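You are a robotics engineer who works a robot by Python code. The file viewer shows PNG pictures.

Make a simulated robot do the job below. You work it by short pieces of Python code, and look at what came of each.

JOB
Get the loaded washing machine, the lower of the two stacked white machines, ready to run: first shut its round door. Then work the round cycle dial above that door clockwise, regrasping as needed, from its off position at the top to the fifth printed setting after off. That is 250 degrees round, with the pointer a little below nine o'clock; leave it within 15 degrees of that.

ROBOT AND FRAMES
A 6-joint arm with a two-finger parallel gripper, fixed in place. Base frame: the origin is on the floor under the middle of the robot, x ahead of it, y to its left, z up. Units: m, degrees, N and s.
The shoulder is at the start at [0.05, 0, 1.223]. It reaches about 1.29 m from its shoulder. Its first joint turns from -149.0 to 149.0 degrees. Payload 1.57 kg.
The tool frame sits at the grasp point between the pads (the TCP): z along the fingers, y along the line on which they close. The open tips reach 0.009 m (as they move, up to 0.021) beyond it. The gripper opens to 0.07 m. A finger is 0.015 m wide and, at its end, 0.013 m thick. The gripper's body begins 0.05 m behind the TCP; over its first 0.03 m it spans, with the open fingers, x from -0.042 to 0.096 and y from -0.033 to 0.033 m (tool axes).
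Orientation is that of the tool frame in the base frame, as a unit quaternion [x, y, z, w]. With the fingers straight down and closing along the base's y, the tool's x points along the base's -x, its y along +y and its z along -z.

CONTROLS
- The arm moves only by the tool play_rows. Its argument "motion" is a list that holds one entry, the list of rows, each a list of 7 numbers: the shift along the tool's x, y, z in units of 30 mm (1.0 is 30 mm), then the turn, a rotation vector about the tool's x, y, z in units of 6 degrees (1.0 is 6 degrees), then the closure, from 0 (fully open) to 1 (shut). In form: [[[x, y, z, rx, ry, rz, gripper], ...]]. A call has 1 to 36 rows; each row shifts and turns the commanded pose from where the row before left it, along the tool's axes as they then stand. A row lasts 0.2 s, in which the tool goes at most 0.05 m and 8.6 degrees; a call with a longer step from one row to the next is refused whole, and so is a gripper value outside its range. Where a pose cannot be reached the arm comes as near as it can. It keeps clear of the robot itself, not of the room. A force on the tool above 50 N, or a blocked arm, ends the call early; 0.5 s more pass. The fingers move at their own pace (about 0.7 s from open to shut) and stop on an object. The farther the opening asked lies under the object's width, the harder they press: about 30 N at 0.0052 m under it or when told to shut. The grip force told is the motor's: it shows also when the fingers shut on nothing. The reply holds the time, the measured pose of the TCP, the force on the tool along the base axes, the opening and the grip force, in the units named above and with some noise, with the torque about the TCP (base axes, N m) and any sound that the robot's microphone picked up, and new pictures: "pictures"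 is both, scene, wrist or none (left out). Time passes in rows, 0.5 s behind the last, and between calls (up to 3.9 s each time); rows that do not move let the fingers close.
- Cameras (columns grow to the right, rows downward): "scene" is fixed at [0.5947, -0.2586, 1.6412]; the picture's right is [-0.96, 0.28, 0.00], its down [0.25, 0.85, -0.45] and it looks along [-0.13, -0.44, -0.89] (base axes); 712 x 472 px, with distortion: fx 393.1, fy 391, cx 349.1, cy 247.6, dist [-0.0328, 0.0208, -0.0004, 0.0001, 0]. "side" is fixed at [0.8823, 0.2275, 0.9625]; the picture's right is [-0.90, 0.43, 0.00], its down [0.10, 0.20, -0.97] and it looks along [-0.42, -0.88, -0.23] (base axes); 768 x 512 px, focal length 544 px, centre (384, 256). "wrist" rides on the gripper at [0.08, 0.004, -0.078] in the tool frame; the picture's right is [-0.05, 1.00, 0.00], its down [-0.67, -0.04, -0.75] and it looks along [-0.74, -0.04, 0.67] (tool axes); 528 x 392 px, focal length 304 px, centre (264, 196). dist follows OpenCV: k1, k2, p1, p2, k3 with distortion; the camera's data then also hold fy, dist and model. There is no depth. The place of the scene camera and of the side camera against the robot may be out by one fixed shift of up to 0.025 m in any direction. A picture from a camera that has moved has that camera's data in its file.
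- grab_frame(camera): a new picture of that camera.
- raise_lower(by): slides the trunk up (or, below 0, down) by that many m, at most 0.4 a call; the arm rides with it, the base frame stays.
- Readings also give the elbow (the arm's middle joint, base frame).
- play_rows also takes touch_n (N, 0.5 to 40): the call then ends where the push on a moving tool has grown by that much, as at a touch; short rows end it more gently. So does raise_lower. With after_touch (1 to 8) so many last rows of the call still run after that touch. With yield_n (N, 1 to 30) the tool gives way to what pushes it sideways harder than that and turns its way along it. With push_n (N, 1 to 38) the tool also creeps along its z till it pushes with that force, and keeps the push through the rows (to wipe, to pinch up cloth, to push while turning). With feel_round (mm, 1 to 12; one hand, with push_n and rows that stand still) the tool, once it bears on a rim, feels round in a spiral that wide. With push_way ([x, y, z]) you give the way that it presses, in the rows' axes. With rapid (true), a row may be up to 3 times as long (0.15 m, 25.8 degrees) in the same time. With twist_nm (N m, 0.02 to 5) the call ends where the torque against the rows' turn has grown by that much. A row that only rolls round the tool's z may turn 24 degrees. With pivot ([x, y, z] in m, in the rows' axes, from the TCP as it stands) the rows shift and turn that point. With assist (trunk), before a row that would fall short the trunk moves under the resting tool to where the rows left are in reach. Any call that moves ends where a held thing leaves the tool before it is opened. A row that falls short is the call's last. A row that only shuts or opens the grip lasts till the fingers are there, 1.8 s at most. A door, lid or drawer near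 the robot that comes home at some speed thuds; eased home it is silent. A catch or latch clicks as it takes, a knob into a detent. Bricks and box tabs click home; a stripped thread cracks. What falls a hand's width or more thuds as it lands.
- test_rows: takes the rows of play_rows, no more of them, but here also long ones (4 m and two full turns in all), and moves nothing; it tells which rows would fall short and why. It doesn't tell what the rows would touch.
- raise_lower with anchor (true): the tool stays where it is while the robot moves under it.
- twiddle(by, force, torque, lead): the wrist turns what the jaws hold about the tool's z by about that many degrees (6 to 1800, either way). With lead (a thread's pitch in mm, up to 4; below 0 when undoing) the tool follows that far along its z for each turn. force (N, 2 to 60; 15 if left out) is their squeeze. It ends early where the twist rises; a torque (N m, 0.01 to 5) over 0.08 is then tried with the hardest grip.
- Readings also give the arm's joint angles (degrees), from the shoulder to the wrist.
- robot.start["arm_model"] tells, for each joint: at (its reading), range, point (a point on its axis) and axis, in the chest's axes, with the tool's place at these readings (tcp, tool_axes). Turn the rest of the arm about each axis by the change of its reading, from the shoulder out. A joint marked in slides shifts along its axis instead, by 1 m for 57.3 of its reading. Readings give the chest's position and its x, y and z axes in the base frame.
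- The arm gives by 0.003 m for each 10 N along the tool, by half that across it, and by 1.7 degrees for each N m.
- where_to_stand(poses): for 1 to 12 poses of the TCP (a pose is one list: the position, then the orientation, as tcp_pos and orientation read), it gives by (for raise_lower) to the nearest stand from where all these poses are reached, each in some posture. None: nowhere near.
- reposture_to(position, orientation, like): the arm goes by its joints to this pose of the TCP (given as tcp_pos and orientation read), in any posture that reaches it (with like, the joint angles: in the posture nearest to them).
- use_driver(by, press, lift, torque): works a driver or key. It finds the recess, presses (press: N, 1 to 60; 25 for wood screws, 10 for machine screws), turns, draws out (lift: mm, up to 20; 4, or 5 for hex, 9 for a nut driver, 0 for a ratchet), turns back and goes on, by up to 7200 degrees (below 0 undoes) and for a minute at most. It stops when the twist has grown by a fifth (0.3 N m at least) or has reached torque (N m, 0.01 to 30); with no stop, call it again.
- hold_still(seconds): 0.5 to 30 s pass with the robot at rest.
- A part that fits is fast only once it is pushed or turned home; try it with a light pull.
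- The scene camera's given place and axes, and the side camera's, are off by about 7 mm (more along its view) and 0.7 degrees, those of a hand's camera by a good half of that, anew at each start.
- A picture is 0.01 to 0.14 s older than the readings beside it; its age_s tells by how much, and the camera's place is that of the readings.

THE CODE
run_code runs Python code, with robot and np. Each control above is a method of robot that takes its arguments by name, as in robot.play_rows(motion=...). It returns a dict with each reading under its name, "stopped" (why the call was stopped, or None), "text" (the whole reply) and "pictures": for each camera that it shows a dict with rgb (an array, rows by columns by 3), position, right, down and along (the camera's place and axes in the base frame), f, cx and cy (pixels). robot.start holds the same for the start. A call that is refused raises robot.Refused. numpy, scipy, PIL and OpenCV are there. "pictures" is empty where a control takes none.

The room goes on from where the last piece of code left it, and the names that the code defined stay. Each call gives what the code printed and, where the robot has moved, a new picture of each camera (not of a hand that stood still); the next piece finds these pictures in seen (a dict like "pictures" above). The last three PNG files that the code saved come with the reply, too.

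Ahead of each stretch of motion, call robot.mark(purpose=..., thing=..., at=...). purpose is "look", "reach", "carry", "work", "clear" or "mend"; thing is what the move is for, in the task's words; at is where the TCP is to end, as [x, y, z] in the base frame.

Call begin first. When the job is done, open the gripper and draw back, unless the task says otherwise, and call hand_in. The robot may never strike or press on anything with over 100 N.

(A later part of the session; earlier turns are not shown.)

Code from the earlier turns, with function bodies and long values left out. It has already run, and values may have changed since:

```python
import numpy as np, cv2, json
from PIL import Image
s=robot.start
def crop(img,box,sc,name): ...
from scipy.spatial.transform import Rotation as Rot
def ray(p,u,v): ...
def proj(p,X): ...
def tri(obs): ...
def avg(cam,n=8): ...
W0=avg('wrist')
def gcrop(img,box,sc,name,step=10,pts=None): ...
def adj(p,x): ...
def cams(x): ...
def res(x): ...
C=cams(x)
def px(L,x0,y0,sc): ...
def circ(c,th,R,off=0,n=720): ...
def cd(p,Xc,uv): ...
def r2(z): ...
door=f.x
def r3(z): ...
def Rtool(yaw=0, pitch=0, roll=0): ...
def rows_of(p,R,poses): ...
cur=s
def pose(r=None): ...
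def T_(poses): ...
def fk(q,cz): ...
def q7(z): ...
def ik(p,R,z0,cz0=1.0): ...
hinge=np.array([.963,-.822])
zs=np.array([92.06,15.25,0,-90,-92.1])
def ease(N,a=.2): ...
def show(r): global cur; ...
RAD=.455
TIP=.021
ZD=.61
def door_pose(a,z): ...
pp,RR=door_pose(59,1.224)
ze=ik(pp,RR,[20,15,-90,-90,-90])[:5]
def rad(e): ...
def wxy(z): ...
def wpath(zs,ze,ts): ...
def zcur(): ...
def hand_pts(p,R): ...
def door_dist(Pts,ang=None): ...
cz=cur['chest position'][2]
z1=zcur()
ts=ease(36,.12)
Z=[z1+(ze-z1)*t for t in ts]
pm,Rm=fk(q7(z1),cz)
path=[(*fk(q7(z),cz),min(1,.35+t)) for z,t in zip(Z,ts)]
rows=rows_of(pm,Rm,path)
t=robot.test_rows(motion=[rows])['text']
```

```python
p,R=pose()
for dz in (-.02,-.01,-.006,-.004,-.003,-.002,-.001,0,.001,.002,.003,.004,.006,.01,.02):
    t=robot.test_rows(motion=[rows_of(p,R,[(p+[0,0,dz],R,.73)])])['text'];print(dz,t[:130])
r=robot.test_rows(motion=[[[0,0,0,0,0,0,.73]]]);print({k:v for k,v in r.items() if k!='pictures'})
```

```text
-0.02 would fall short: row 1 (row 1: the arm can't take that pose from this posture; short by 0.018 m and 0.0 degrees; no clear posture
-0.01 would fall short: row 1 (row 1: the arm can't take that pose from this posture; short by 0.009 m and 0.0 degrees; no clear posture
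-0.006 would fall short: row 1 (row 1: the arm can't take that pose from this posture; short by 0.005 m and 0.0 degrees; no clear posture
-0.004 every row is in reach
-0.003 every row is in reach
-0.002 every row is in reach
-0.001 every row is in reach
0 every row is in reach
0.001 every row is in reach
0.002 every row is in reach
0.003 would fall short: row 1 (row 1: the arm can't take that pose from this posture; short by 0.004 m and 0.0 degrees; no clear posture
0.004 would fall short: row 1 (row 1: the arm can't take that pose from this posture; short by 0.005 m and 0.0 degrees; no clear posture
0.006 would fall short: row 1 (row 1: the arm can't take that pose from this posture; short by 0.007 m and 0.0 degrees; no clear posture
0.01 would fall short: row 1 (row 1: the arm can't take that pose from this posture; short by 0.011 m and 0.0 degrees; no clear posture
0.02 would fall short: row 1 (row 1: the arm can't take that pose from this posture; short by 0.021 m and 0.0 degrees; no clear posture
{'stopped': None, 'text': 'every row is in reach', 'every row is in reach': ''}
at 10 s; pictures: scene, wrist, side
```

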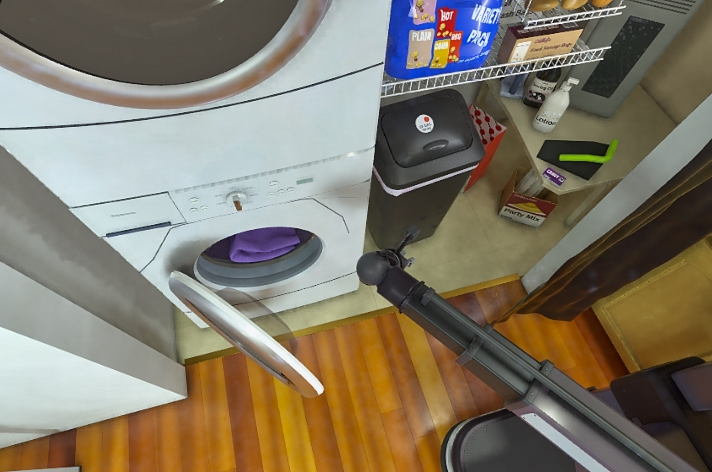

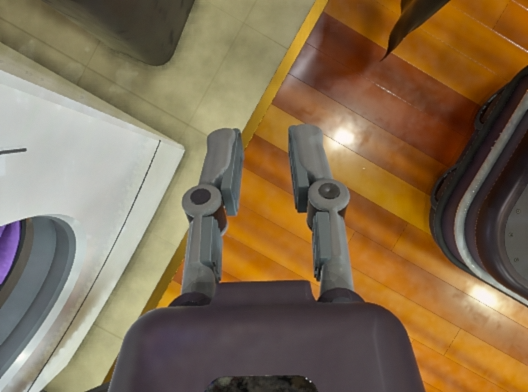

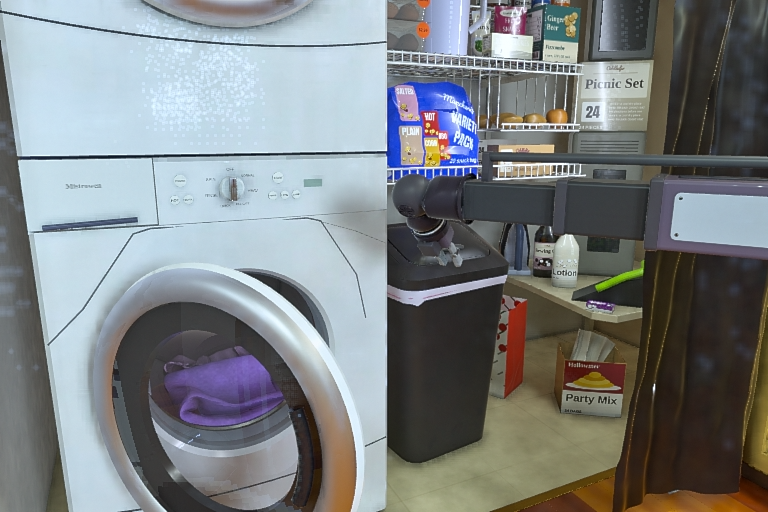

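```python
def ok(rows): return robot.test_rows(motion=[rows])['text'].startswith('every')
def band(p,R,pre,g=.7,n=6,guess=0):
    # centre of the allowed height band at the end of the poses 'pre'
    q,Q=pre[-1][:2] if pre else (p,R)
    def f(dz): return ok(rows_of(p,R,[(a+[0,0,dz*(i+1)/len(pre)],b,g) for i,(a,b,*_) in enumerate(pre)] if pre else [(q+[0,0,dz],Q,g)]))
    if not f(guess): return None
    e=[]
    for sg in(1,-1):
        lo,hi=0,.008
        for i in range(n):
            m=(lo+hi)/2
            if f(guess+sg*m): lo=m
            else: hi=m
        e.append(guess+sg*(lo+hi)/2)
    return np.round([(e[0]+e[1])/2*1e3,(e[0]-e[1])/2*1e3],2)
import time;t0=time.time()
r=robot.grab_frame(camera='wrist');print(r['text'])
p,R=fk(q7(zcur()),.846)
print(band(p,R,[]),time.time()-t0)
for d in([.2,0,0],[-.2,0,0],[0,.15,0],[0,-.15,0]): print(d,band(p,R,[(p+d,R)],guess=-.001))
print(time.time()-t0)
```

```text
taken
[-1.19  3.25] 3.780336618423462
[0.2, 0, 0] [-1.5   2.44]
[-0.2, 0, 0] [-1.69  2.38]
[0, 0.15, 0] [-2.38  2.94]
[0, -0.15, 0] [-2.12  2.94]
17.38860821723938
at 10 s; pictures: scene, wrist, side
```

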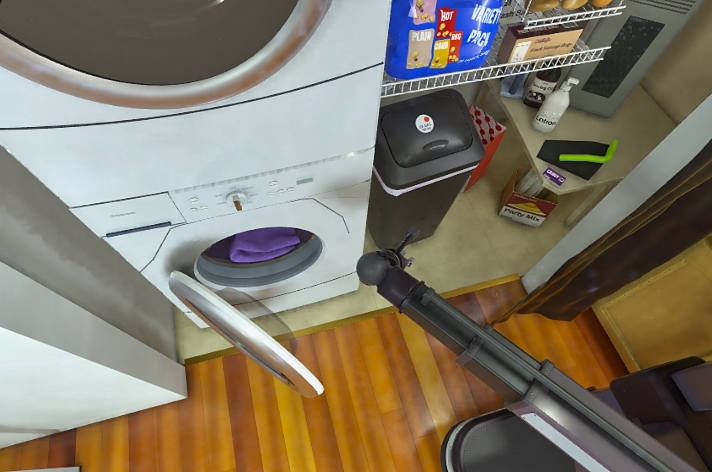

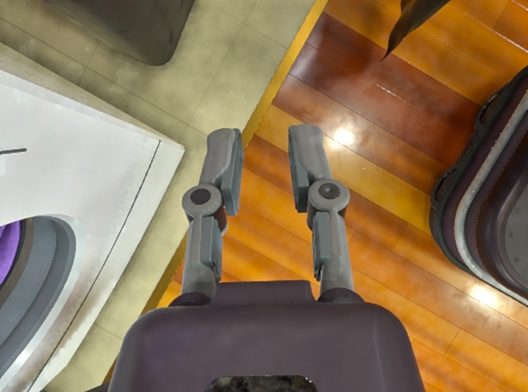

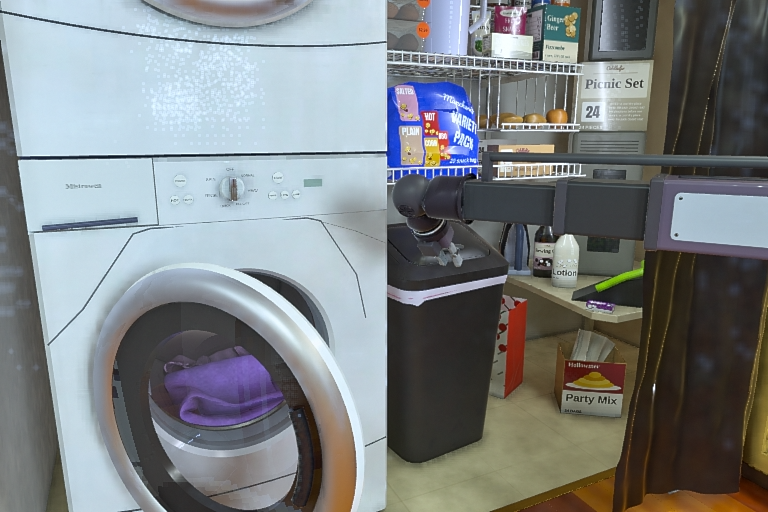

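```python
def band2(p,R,pre,g=.7,n=6):
    q,Q=pre[-1][:2] if pre else (p,R)
    def f(dz): return ok(rows_of(p,R,list(pre)+[(q+[0,0,dz],Q,g)]))
    if not f(0): return None
    e=[]
    for sg in(1,-1):
        lo,hi=0,.008
        for i in range(n):
            m=(lo+hi)/2
            if f(sg*m): lo=m
            else: hi=m
        e.append(sg*(lo+hi)/2)
    return np.round([(e[0]+e[1])/2*1e3,(e[0]-e[1])/2*1e3],2)
z1=zcur();p,R=fk(q7(z1),.846)
for off in(-.001,-.002,-.003): print(off,band2(p,R,[(p+[0,0,off],R,.7)]))
pre=[(*fk(q7(z1+(ze-z1)*t),.846-.002),.7) for t in np.linspace(0,1,17)]
for k in(1,5,9,13,17): print(k,band2(p,R,pre[:k]))
```

```text
-0.001 [-0.81  3.25]
-0.002 [0.13 3.31]
-0.003 [1.06 3.25]
1 [0.13 3.31]
5 [0.37 3.31]
9 [-0.44  3.38]
13 [-2.31  3.5 ]
17 None
at 10 s; pictures: scene, wrist, side
```

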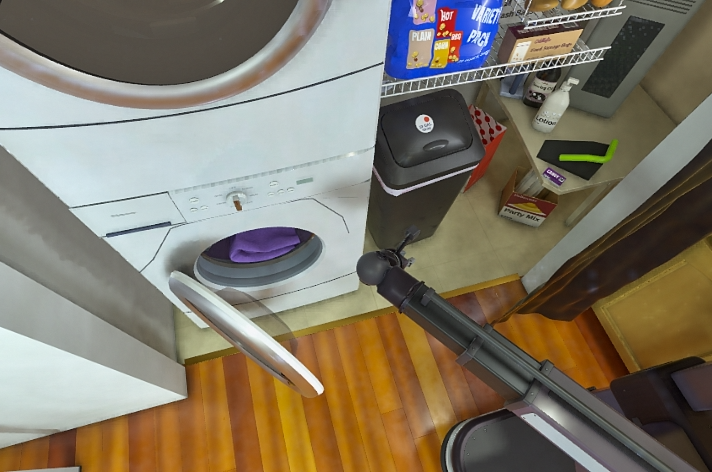

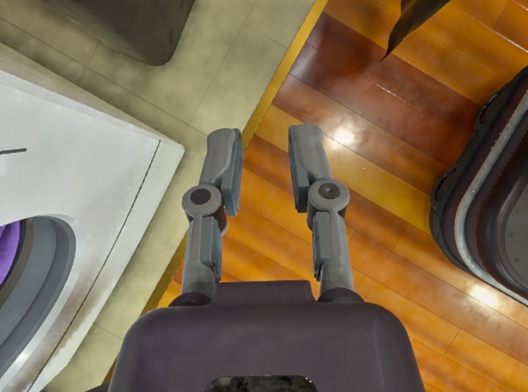

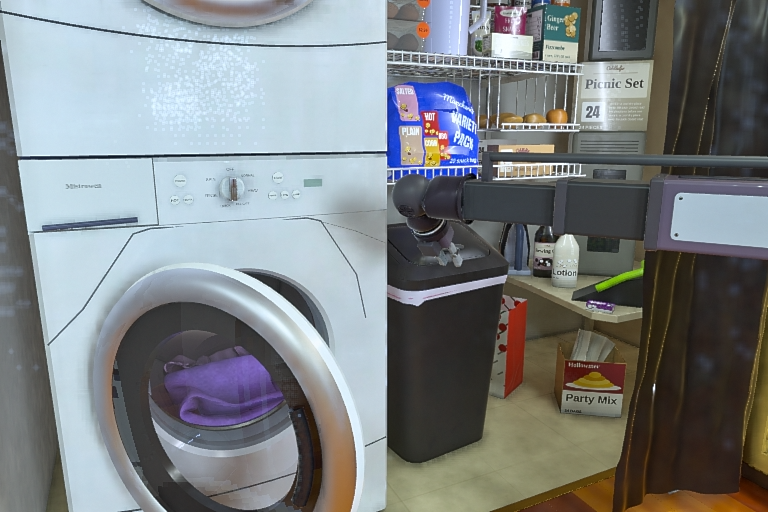

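```python
def sim(p,R,rows,sm,rm):
    out=[];p=p.copy()
    for r in rows:
        d=np.array(r[:3])*.03;w=np.radians(np.array(r[3:6])*6)
        dR=Rot.from_rotvec(w) if rm=='vec' else Rot.from_euler(rm,w)
        p=p+(R*Rot.from_rotvec(dR.as_rotvec()*sm)).apply(d);R=R*dR
        out.append((p-.1861*R.apply([0,0,1]))[2])
    return np.array(out)
rows=rows_of(p,R,pre)
for sm in(0,.5,1):
    for rm in('vec','xyz','XYZ'):
        o=sim(p,R,rows,sm,rm);print(sm,rm,((o[0]-o)[[0,4,8,12,16]]*1e3).round(2))
for N in(8,32):
    pre2=[(*fk(q7(z1+(ze-z1)*t),.846-.002),.7) for t in np.linspace(0,1,N+1)]
    for k in(N//2+1,3*N//4+1): print(N,k,band2(p,R,pre2[:k]))
```

```text
0 vec [0.   0.02 0.04 0.05 0.06]
0 xyz [ 0.   -0.25 -0.64 -1.1  -1.58]
0 XYZ [0.   0.28 0.69 1.16 1.64]
0.5 vec [ 0.    2.42  5.06  7.93 11.05]
0.5 xyz [0.   2.13 4.36 6.75 9.37]
0.5 XYZ [ 0.    2.69  5.73  9.07 12.66]
1 vec [ 0.    4.85 10.15 15.93 22.19]
1 xyz [ 0.    4.55  9.42 14.71 20.48]
1 XYZ [ 0.    5.14 10.85 17.09 23.84]
8 5 [-0.31  3.38]
8 7 [-2.19  3.5 ]
32 17 [-2.31  3.5 ]
32 25 [-2.62  3.69]
at 10 s; pictures: scene, wrist, side
```

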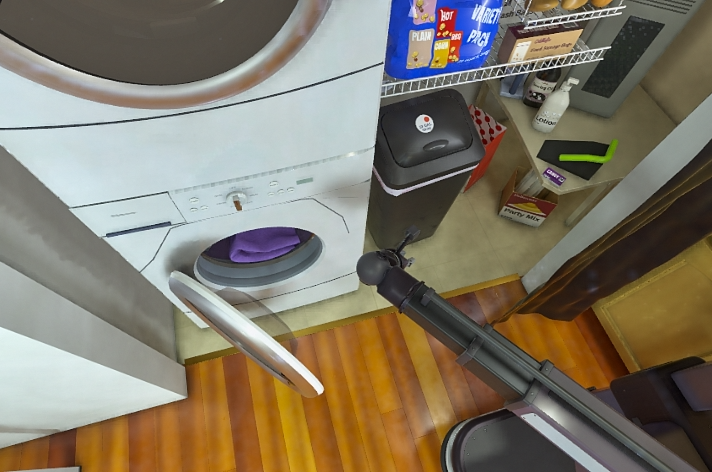

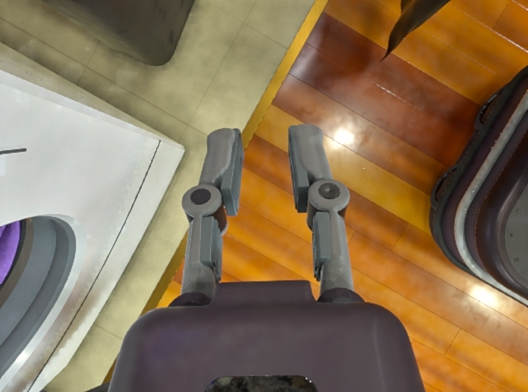

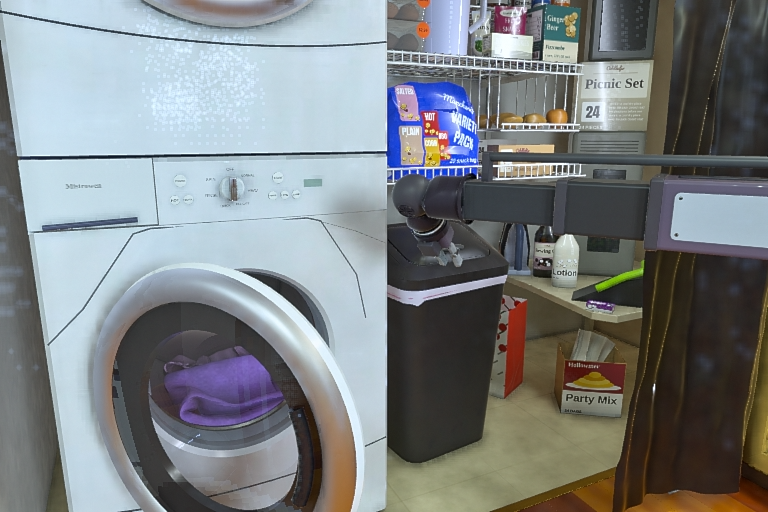

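```python
pe,Re=door_pose(59,.846)
for dz in np.arange(-10,7,1.):
    t=robot.test_rows(motion=[rows_of(p,R,[(pe+[0,0,dz/1e3],Re,.7)])])['text'];print(dz,t[t.find('short by'):][:200])
pre2=[(*fk(q7(z1+(ze-z1)*t),.846-.002),.7) for t in np.linspace(0,1,33)]
for k in range(3,34,3): print(k,band2(p,R,pre2[:k],n=5))
```

```text
-10.0 short by 0.449 m and 52.0 degrees; no clear posture reaches the last pose from here; with assist the robot looks for a place from which the rows are in reach)
-9.0 short by 0.449 m and 52.0 degrees; no clear posture reaches the last pose from here; with assist the robot looks for a place from which the rows are in reach)
-8.0 short by 0.462 m and 54.0 degrees; no clear posture reaches the last pose from here; with assist the robot looks for a place from which the rows are in reach)
-7.0 short by 0.462 m and 54.0 degrees; no clear posture reaches the last pose from here; with assist the robot looks for a place from which the rows are in reach)
-6.0 short by 0.462 m and 54.0 degrees; no clear posture reaches the last pose from here; with assist the robot looks for a place from which the rows are in reach)
-5.0 short by 0.463 m and 54.0 degrees; another posture of the arm reaches the last pose; with assist the robot looks for a place from which the rows are in reach)
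-4.0 short by 0.463 m and 54.0 degrees; another posture of the arm reaches the last pose; with assist the robot looks for a place from which the rows are in reach)
-3.0 short by 0.463 m and 54.0 degrees; another posture of the arm reaches the last pose; with assist the robot looks for a place from which the rows are in reach)
-2.0 short by 0.463 m and 54.0 degrees; another posture of the arm reaches the last pose; with assist the robot looks for a place from which the rows are in reach)
-1.0 short by 0.464 m and 54.0 degrees; another posture of the arm reaches the last pose; with assist the robot looks for a place from which the rows are in reach)
0.0 short by 0.464 m and 54.0 degrees; no clear posture reaches the last pose from here; with assist the robot looks for a place from which the rows are in reach)
1.0 short by 0.464 m and 54.0 degrees; no clear posture reaches the last pose from here; with assist the robot looks for a place from which the rows are in reach)
2.0 short by 0.465 m and 54.0 degrees; no clear posture reaches the last pose from here; with assist the robot looks for a place from which the rows are in reach)
3.0 short by 0.465 m and 54.0 degrees; no clear posture reaches the last pose from here; with assist the robot looks for a place from which the rows are in reach)
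4.0 short by 0.465 m and 54.0 degrees; no clear posture reaches the last pose from here; with assist the robot looks for a place from which the rows are in reach)
5.0 short by 0.465 m and 54.0 degrees; no clear posture reaches the last pose from here; with assist the robot looks for a place from which the rows are in reach)
6.0 short by 0.466 m and 54.0 degrees; no clear posture reaches the last pose from here; with assist the robot looks for a place from which the rows are in reach)
3 [-0.13  3.25]
6 [-0.13  3.25]
9 [-0.5   3.38]
12 [-1.25  3.38]
15 [-2.38  3.5 ]
18 [-2.12  3.5 ]
21 [-1.87  3.5 ]
24 [-2.5   3.62]
27 [-1.62  3.5 ]
30 [-2.    3.62]
33 [-1.5   3.62]
at 10 s; pictures: scene, wrist, side
```

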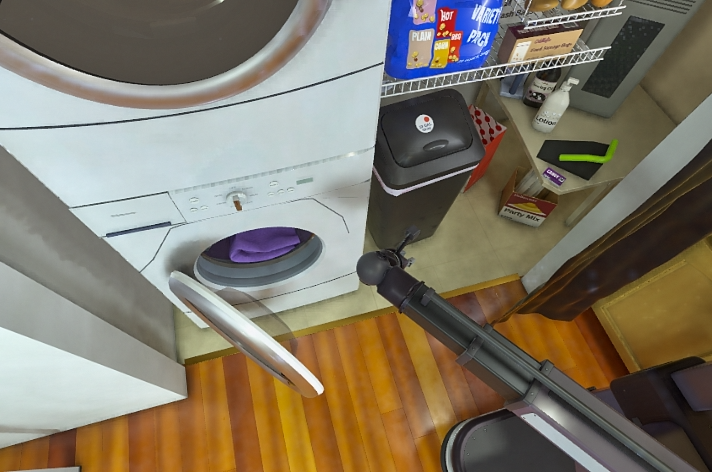

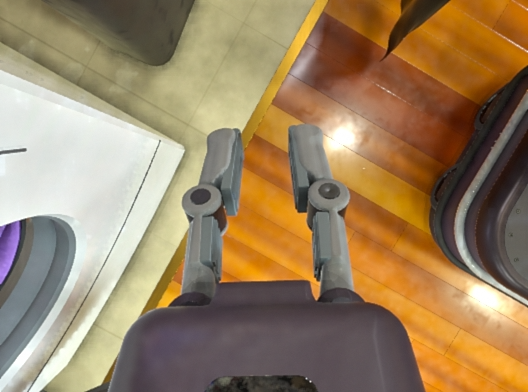

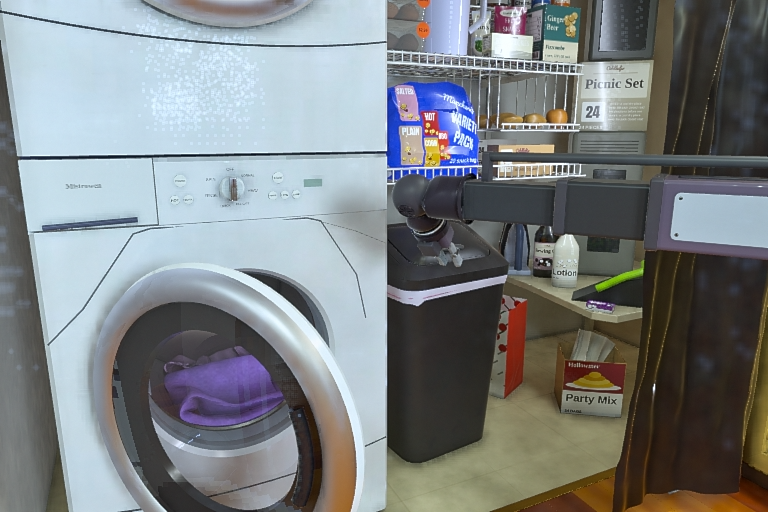

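```python
pe,Re=door_pose(59,.845)
robot.mark(purpose='reach',thing="washing machine's round door",at=[float(pe[0]),float(pe[1]),ZD])
show(robot.reposture_to(position=[float(v) for v in pe],orientation=[float(v) for v in Re.as_quat()],like=[float(v) for v in q7(ze)]))
W1=robot.grab_frame(camera='wrist')['pictures']['wrist'];r_W1=cur
Image.fromarray(W1['rgb']).save('a.png')
pm_,Rm_=pose()
if cur['stopped'] is None and np.linalg.norm(pm_-pe)<.008 and (Rm_.inv()*Re).magnitude()<.04: show(robot.raise_lower(by=ZD-.845))
```

```text
time: 13.6
tcp_pos: [0.7377, -0.4127, 0.8458]
orientation: [-0.38, 0.597, -0.38, -0.596]
contact_force: [-0.3, -1.1, -0.8]
torque: [0.0, 0.01, 0.0]
gripper_width: 0.0188
finger_force: 0.0
joint angles: [17.6, 0.0, 8.7, 9.9, -90.0, -97.4, -89.9]
elbow: [0.7202, -0.2115, 0.8442]
trunk travel left (down, up): [-0.341, 0.629]
chest position: [-0.0005, -0.0001, 0.8451]
chest axes: [[1.0, 0.0002, 0.0001], [-0.0002, 1.0, 0.0], [-0.0001, 0.0, 1.0]]
stopped: None
time: 16.6
tcp_pos: [0.7379, -0.4126, 0.6101]
orientation: [-0.38, 0.598, -0.38, -0.595]
contact_force: [-0.5, -0.3, -0.1]
torque: [-0.04, 0.05, 0.02]
gripper_width: 0.0188
finger_force: 0.0
joint angles: [17.7, 0.0, 8.7, 9.9, -89.8, -97.4, -89.9]
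elbow: [0.7205, -0.2143, 0.6118]
trunk travel left (down, up): [-0.106, 0.864]
chest position: [0.0002, 0.0003, 0.6105]
chest axes: [[1.0, 0.0001, 0.0], [-0.0001, 1.0, 0.0], [0.0, 0.0, 1.0]]
stopped: None
at 17 s; pictures: scene, wrist, side, a.png
```

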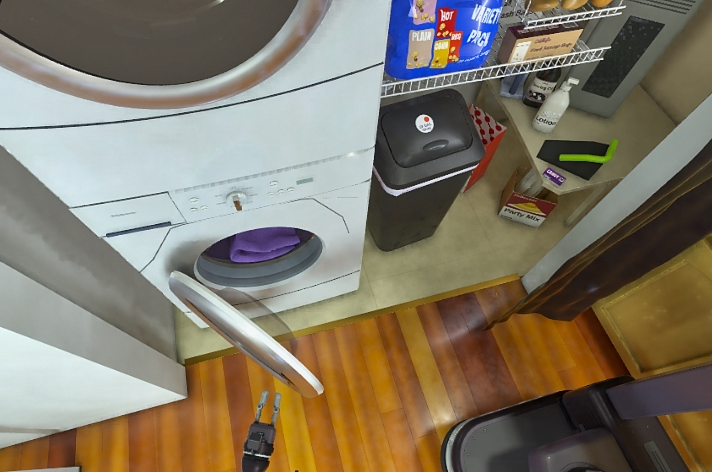

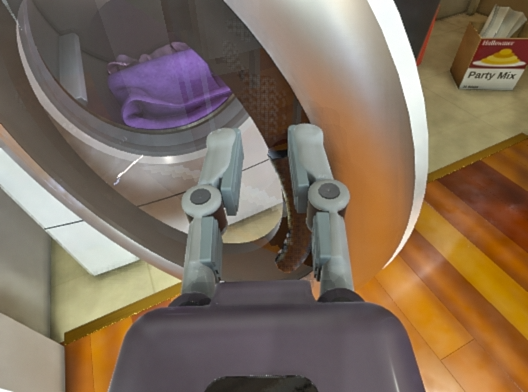

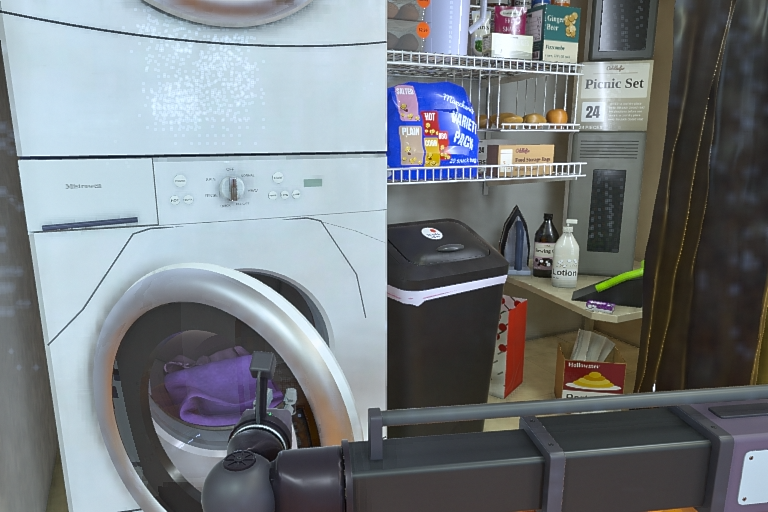

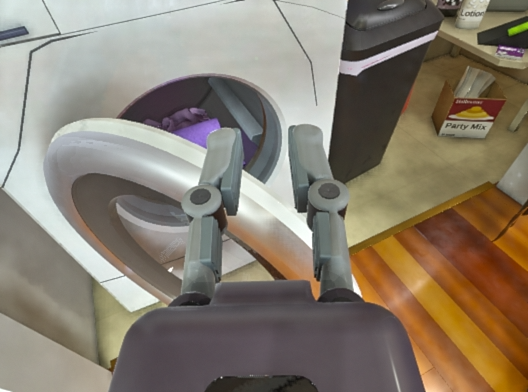

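```python
W2=seen['wrist'];r_W2=cur;S2=seen['scene'];D2=seen['side']
def fixed(p,c):
    q=dict(C[c]);q['rgb']=p['rgb'];return q
A=circ(door[:3],door[3],door[4],n=150);B=circ(door[:3],door[3],door[5],door[6],n=150)
arc=np.array([door_pose(a,ZD)[0]+TIP*door_pose(a,ZD)[1].apply([0,0,1]) for a in(59,53)])
gcrop(W2['rgb'],(0,0,528,392),2,'a.png',40,[(proj(W2,A),(255,0,0)),(proj(W2,B),(0,255,0)),(proj(W2,arc),(0,0,255))])
gcrop(W1['rgb'],(0,0,528,392),2,'b.png',40,[(proj(W1,A),(255,0,0)),(proj(W1,B),(0,255,0)),(proj(W1,arc),(0,0,255))])
gcrop(S2['rgb'],(200,330,340,472),6,'c.png',20,[(proj(C['S'],arc),(0,0,255))])
pc,Rc=door_pose(59,ZD)
print(band2(pc,Rc,[]))
pre=[(*door_pose(a,ZD),1) for a in np.linspace(59,0,25)[1:]]
for k in(4,8,12,16,20,24): print(k,band2(pc,Rc,pre[:k],g=1,n=5))
```

```text
[-0.19  3.5 ]
4 [0.63 3.5 ]
8 [0.75 3.62]
12 [0.   3.62]
16 [-1.25  3.38]
20 [-0.5   3.38]
24 [-0.88  3.5 ]
at 17 s; pictures: scene, wrist, side, a.png, b.png, c.png
```

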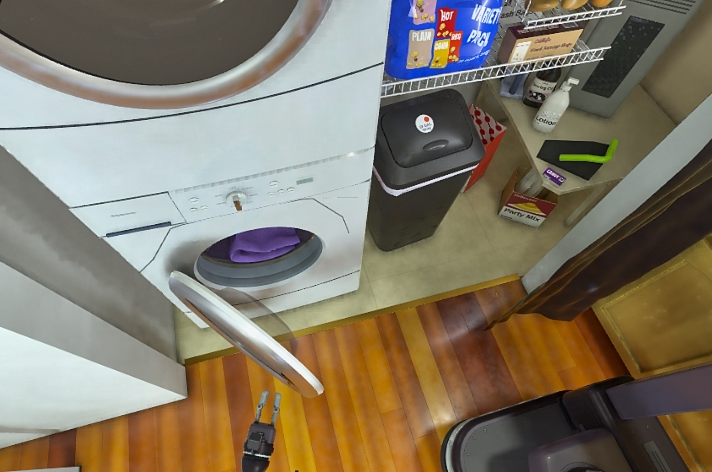

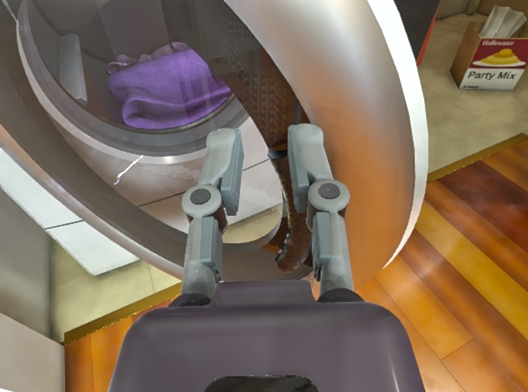

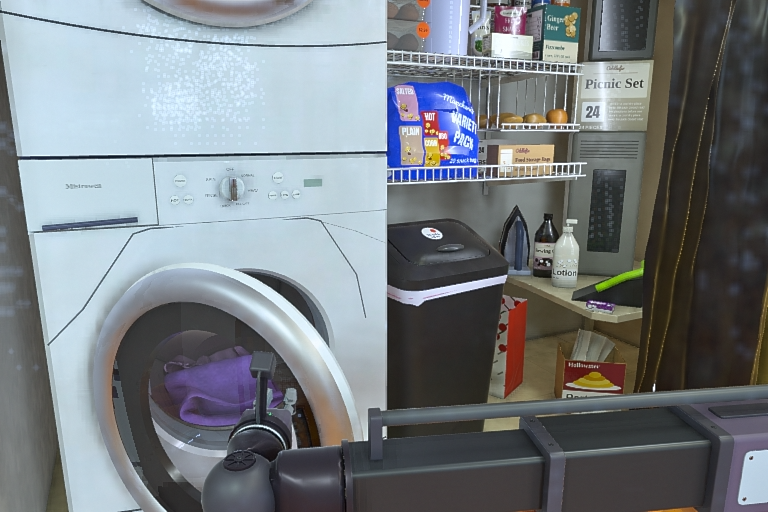

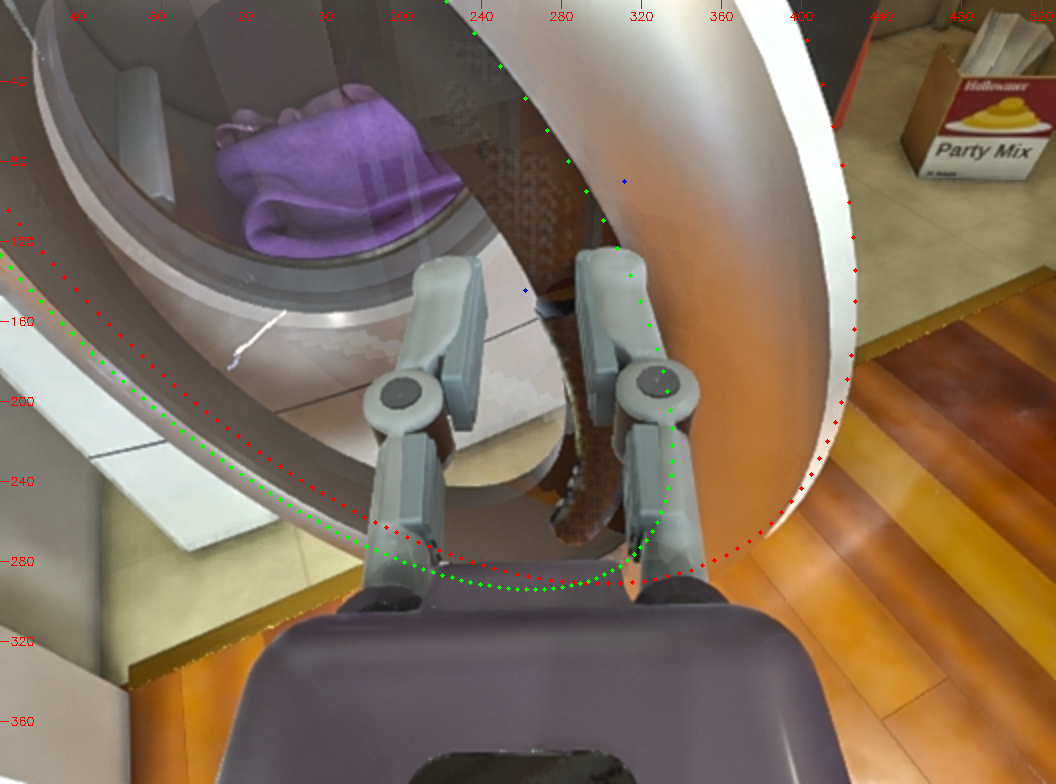

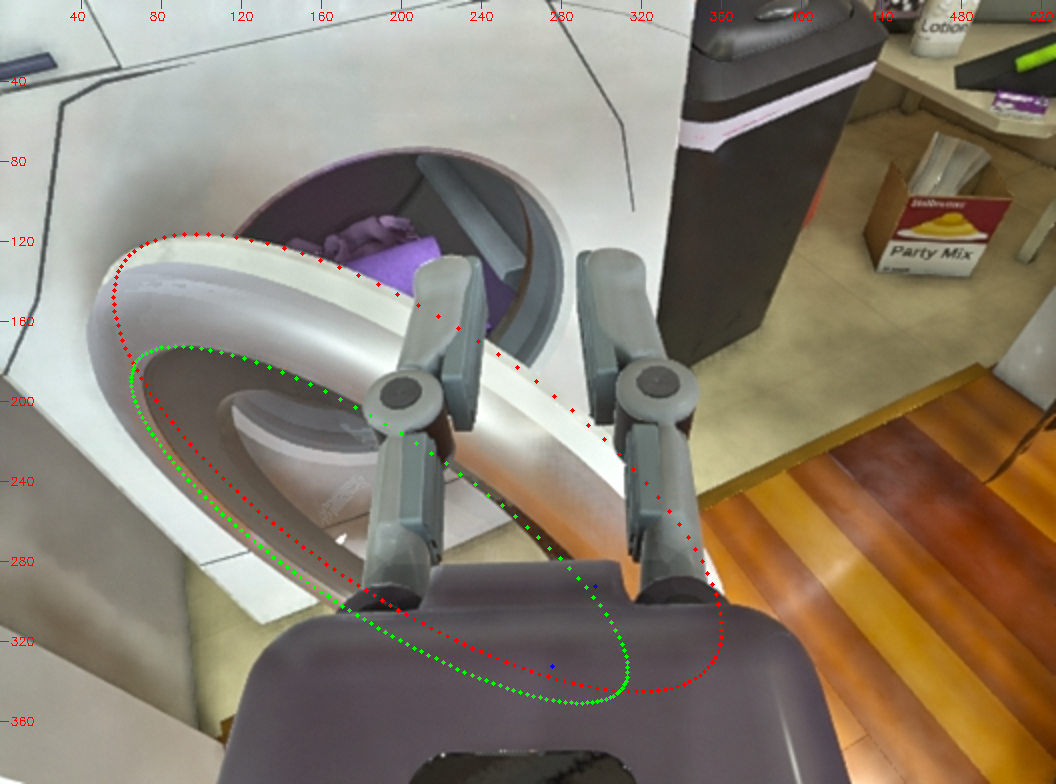

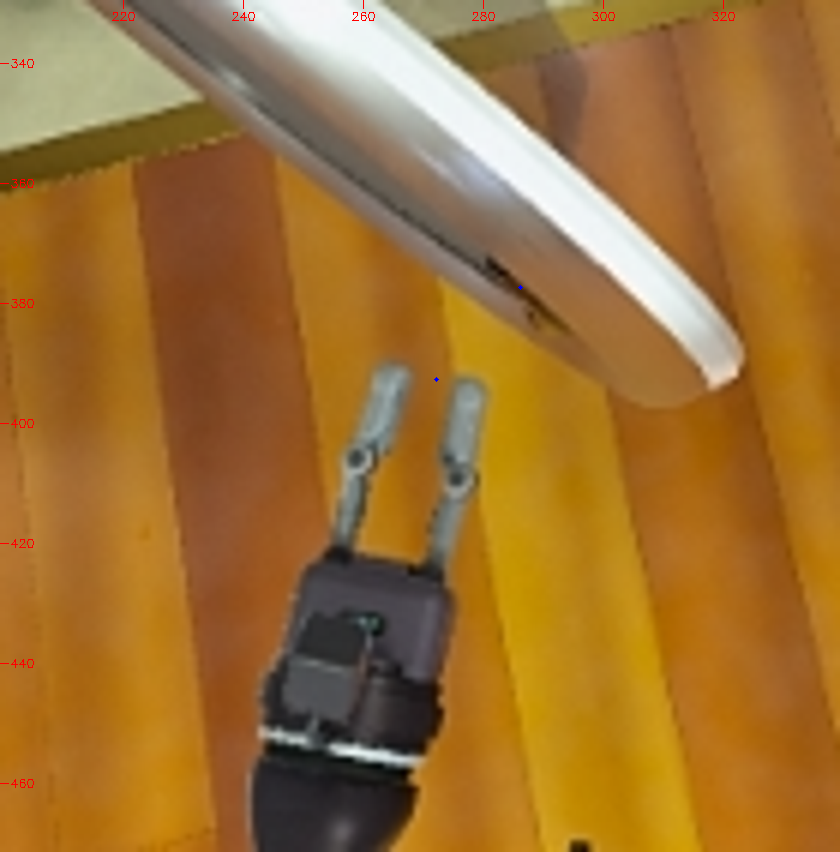

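```python
ts=ease(30,.28)
path=[(*door_pose(59+(7-59)*t,ZD),1) for t in ts]
rows=rows_of(pc,Rc,path);print(robot.test_rows(motion=[rows])['text'])
robot.mark(purpose='work',thing="washing machine's round door",at=[float(v) for v in door_pose(2,ZD)[0]])
show(robot.play_rows(motion=[rows]))
print(path[-1][0])
```

```text
every row is in reach
time: 22.8
tcp_pos: [0.5126, -0.746, 0.6108]
orientation: [-0.494, 0.508, -0.492, -0.505]
contact_force: [-0.8, 1.4, -0.1]
torque: [0.02, -0.01, 0.02]
gripper_width: 0.0
finger_force: 24.5
joint angles: [50.1, 0.0, 6.6, 7.7, -89.6, -41.3, -90.3]
elbow: [0.4532, -0.4853, 0.6116]
joints allow a turn about the tool's z of: [260.0, -80.0]
trunk travel left (down, up): [-0.106, 0.864]
chest position: [0.0009, -0.0, 0.6117]
chest axes: [[1.0, 0.0, 0.0001], [0.0, 1.0, 0.0001], [-0.0001, -0.0001, 1.0]]
stopped: None
[ 0.51189125 -0.7455554   0.61      ]
at 23 s; pictures: scene, wrist, side
```

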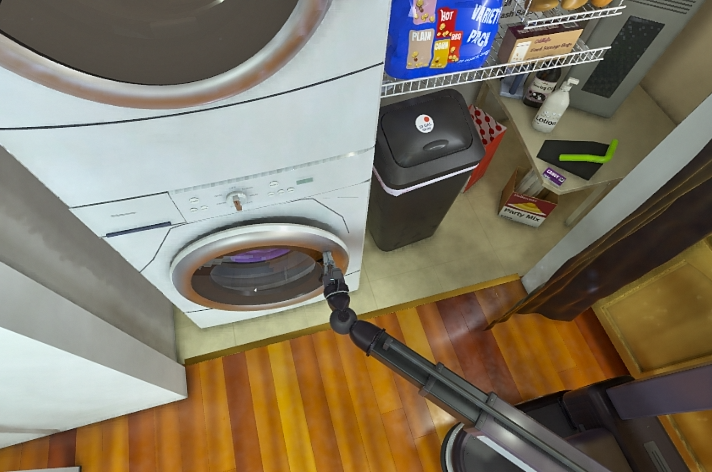

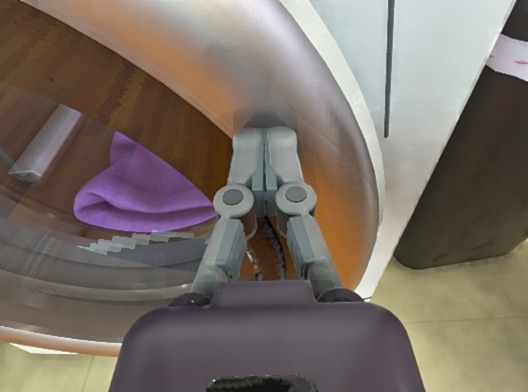

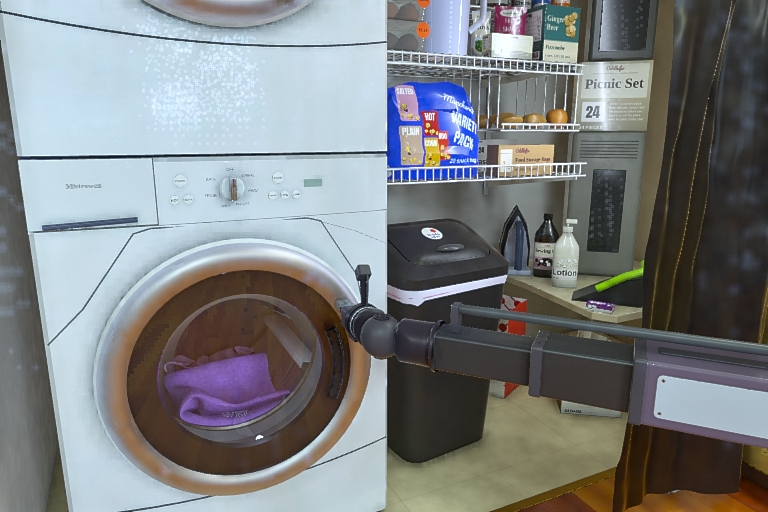

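```python
pc,Rc=door_pose(7,ZD)
steps=[.005]*5+[.003]*12
a=7;path=[]
for d in steps:
    a-=np.degrees(d/RAD);path.append((*door_pose(a,ZD),1))
rows=rows_of(pc,Rc,path);print(path[-1][0],robot.test_rows(motion=[rows])['text'])
show(robot.play_rows(motion=[rows],touch_n=18))
```

```text
[ 0.50803218 -0.80641114  0.61      ] every row is in reach
time: 25.7
tcp_pos: [0.5091, -0.779, 0.6096]
orientation: [0.501, -0.501, 0.5, 0.499]
contact_force: [-1.2, 1.8, -0.8]
torque: [0.0, -0.01, -0.02]
gripper_width: 0.0
finger_force: 24.1
joint angles: [52.3, 0.0, 7.2, 8.3, -89.6, -37.6, -90.2]
elbow: [0.4471, -0.5142, 0.6098]
joints allow a turn about the tool's z of: [260.0, -80.0]
trunk travel left (down, up): [-0.106, 0.864]
chest position: [0.0009, -0.0, 0.6117]
chest axes: [[1.0, 0.0, 0.0001], [0.0, 1.0, 0.0], [-0.0001, 0.0, 1.0]]
heard: click
stopped in row 12: the force on the tool changed by as much as was asked; the commanded pose now lies on the row's line, as far along as the tool got
stopped: stopped in row 12: the force on the tool changed by as much as was asked; the commanded pose now lies on the row's line, as far along as the tool got
at 26 s; pictures: scene, wrist, side
```

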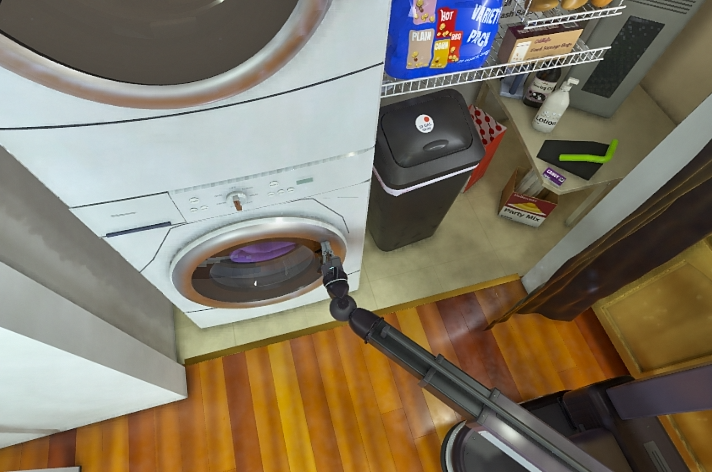

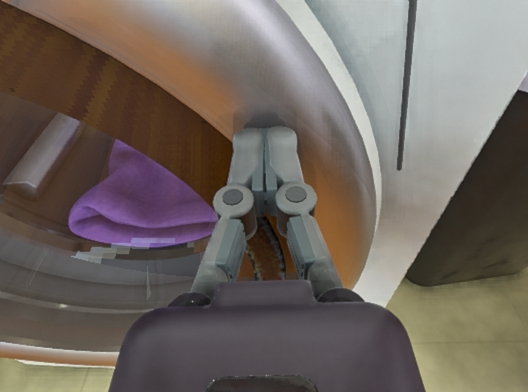

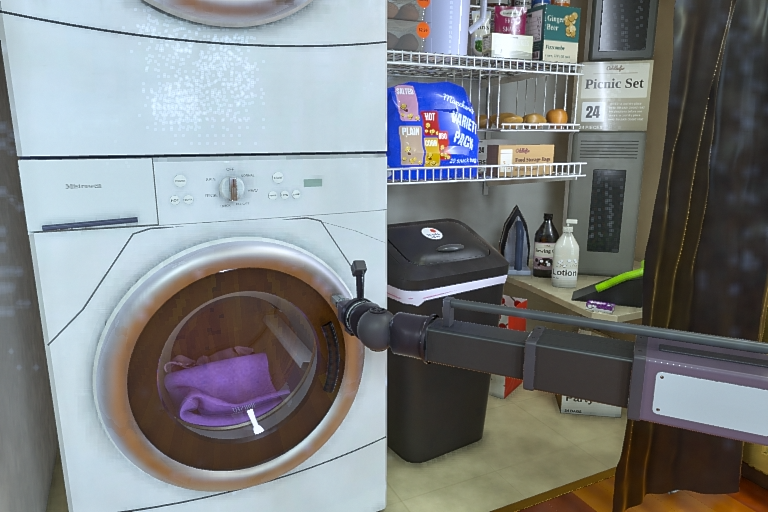

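```python
S3=avg('scene',6);D3=avg('side',6);W3=seen['wrist'];r_W3=cur
def door_at(ang):
    c=np.r_[hinge,0]+Rot.from_euler('z',door[3]-ang,degrees=True).apply(door[:3]-np.r_[hinge,0]);return c
c0=door_at(0);print(c0)
A=circ(c0,0,door[4],n=100);B=circ(c0,0,door[5],door[6],n=100)
gcrop(S3['rgb'],(150,190,370,330),5,'a.png',20,[(proj(C['S'],A),(255,0,0)),(proj(C['S'],B),(0,255,0))])
gcrop(D3['rgb'],(70,220,400,512),3,'b.png',20,[(proj(C['D'],A),(255,0,0)),(proj(C['D'],B),(0,255,0))])
gcrop(W3['rgb'],(0,0,528,392),2,'c.png',40,[(proj(W3,circ(c0,0,door[4],n=300)),(255,0,0)),(proj(W3,circ(c0,0,door[5],door[6],n=300)),(0,255,0))])
```

```text
[ 0.70153968 -0.84770154  0.48131759]
at 26 s; pictures: a.png, b.png, c.png
```

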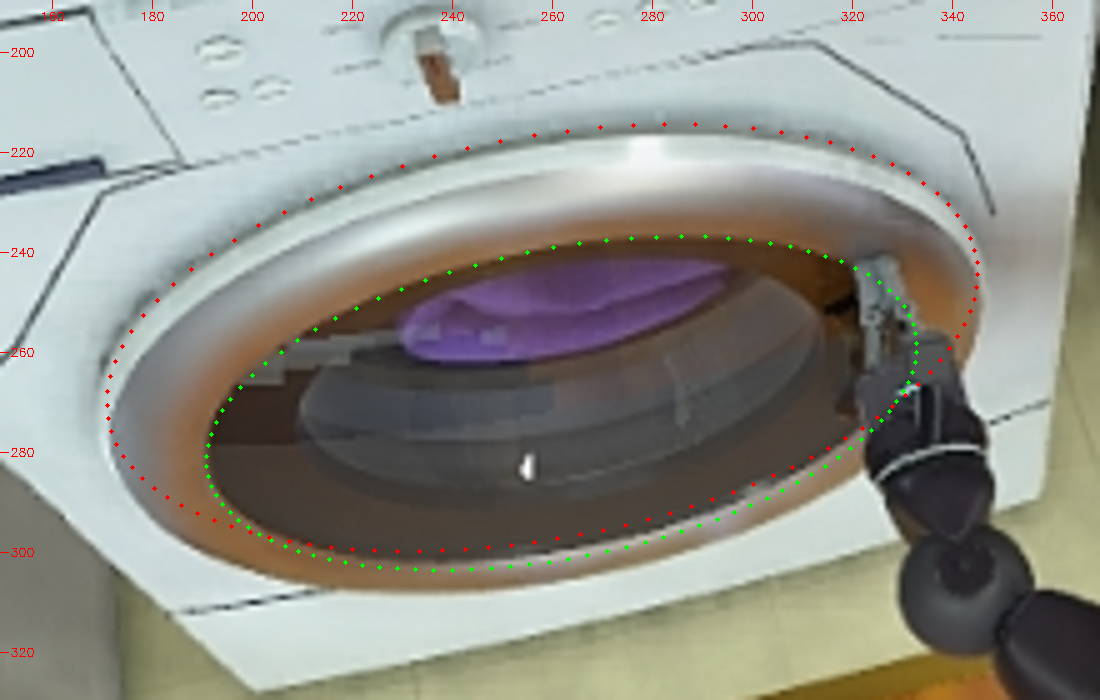

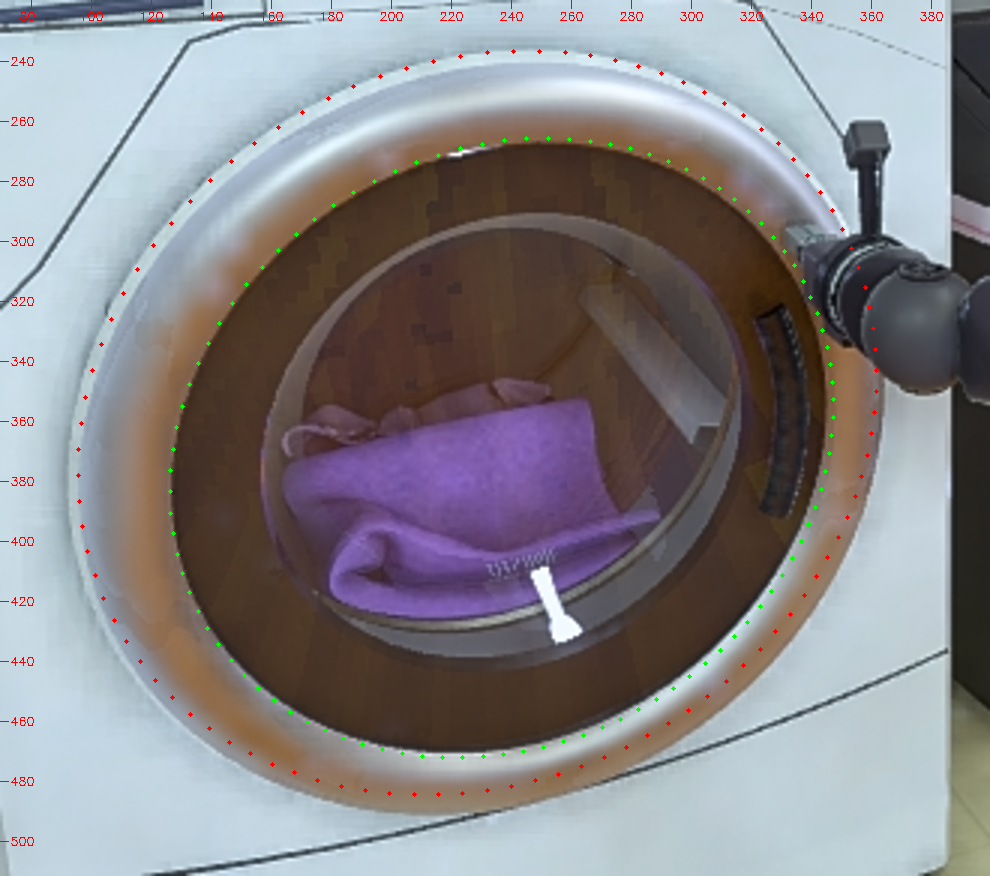

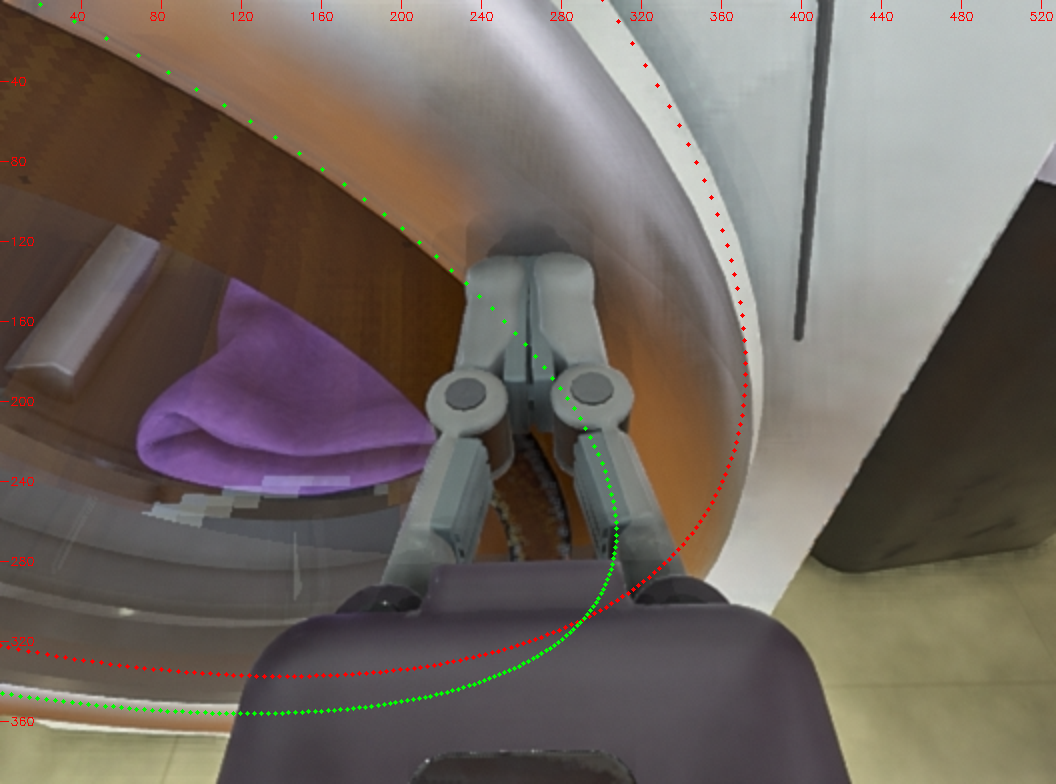

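```python
gcrop(W1['rgb'],(0,0,130,200),6,'a.png',10)
gcrop(W1['rgb'],(260,0,528,150),5,'b.png',10)
gcrop(W2['rgb'],(420,0,528,100),8,'c.png',10)
for W,r in((W0,s),(W1,r_W1),(W2,r_W2),(W3,r_W3)):
    p_,R_=pose(r);print(R_.inv().apply(W['position']-p_).round(4),R_.inv().apply(W['along']).round(4),R_.inv().apply(W['right']).round(4))
```

```text
[ 0.0818  0.0043 -0.0756] [-0.7425 -0.0423  0.6685] [-5.650e-02  9.984e-01  5.000e-04]
[ 0.0803  0.0059 -0.0785] [-0.7441 -0.0399  0.6668] [-5.420e-02  9.986e-01 -8.000e-04]
[ 0.0789  0.0051 -0.0779] [-0.7434 -0.0395  0.6677] [-5.290e-02  9.986e-01  2.000e-04]
[ 0.0805  0.0056 -0.0776] [-0.7441 -0.041   0.6668] [-0.0538  0.9986  0.0015]
at 26 s; pictures: a.png, b.png, c.png
```

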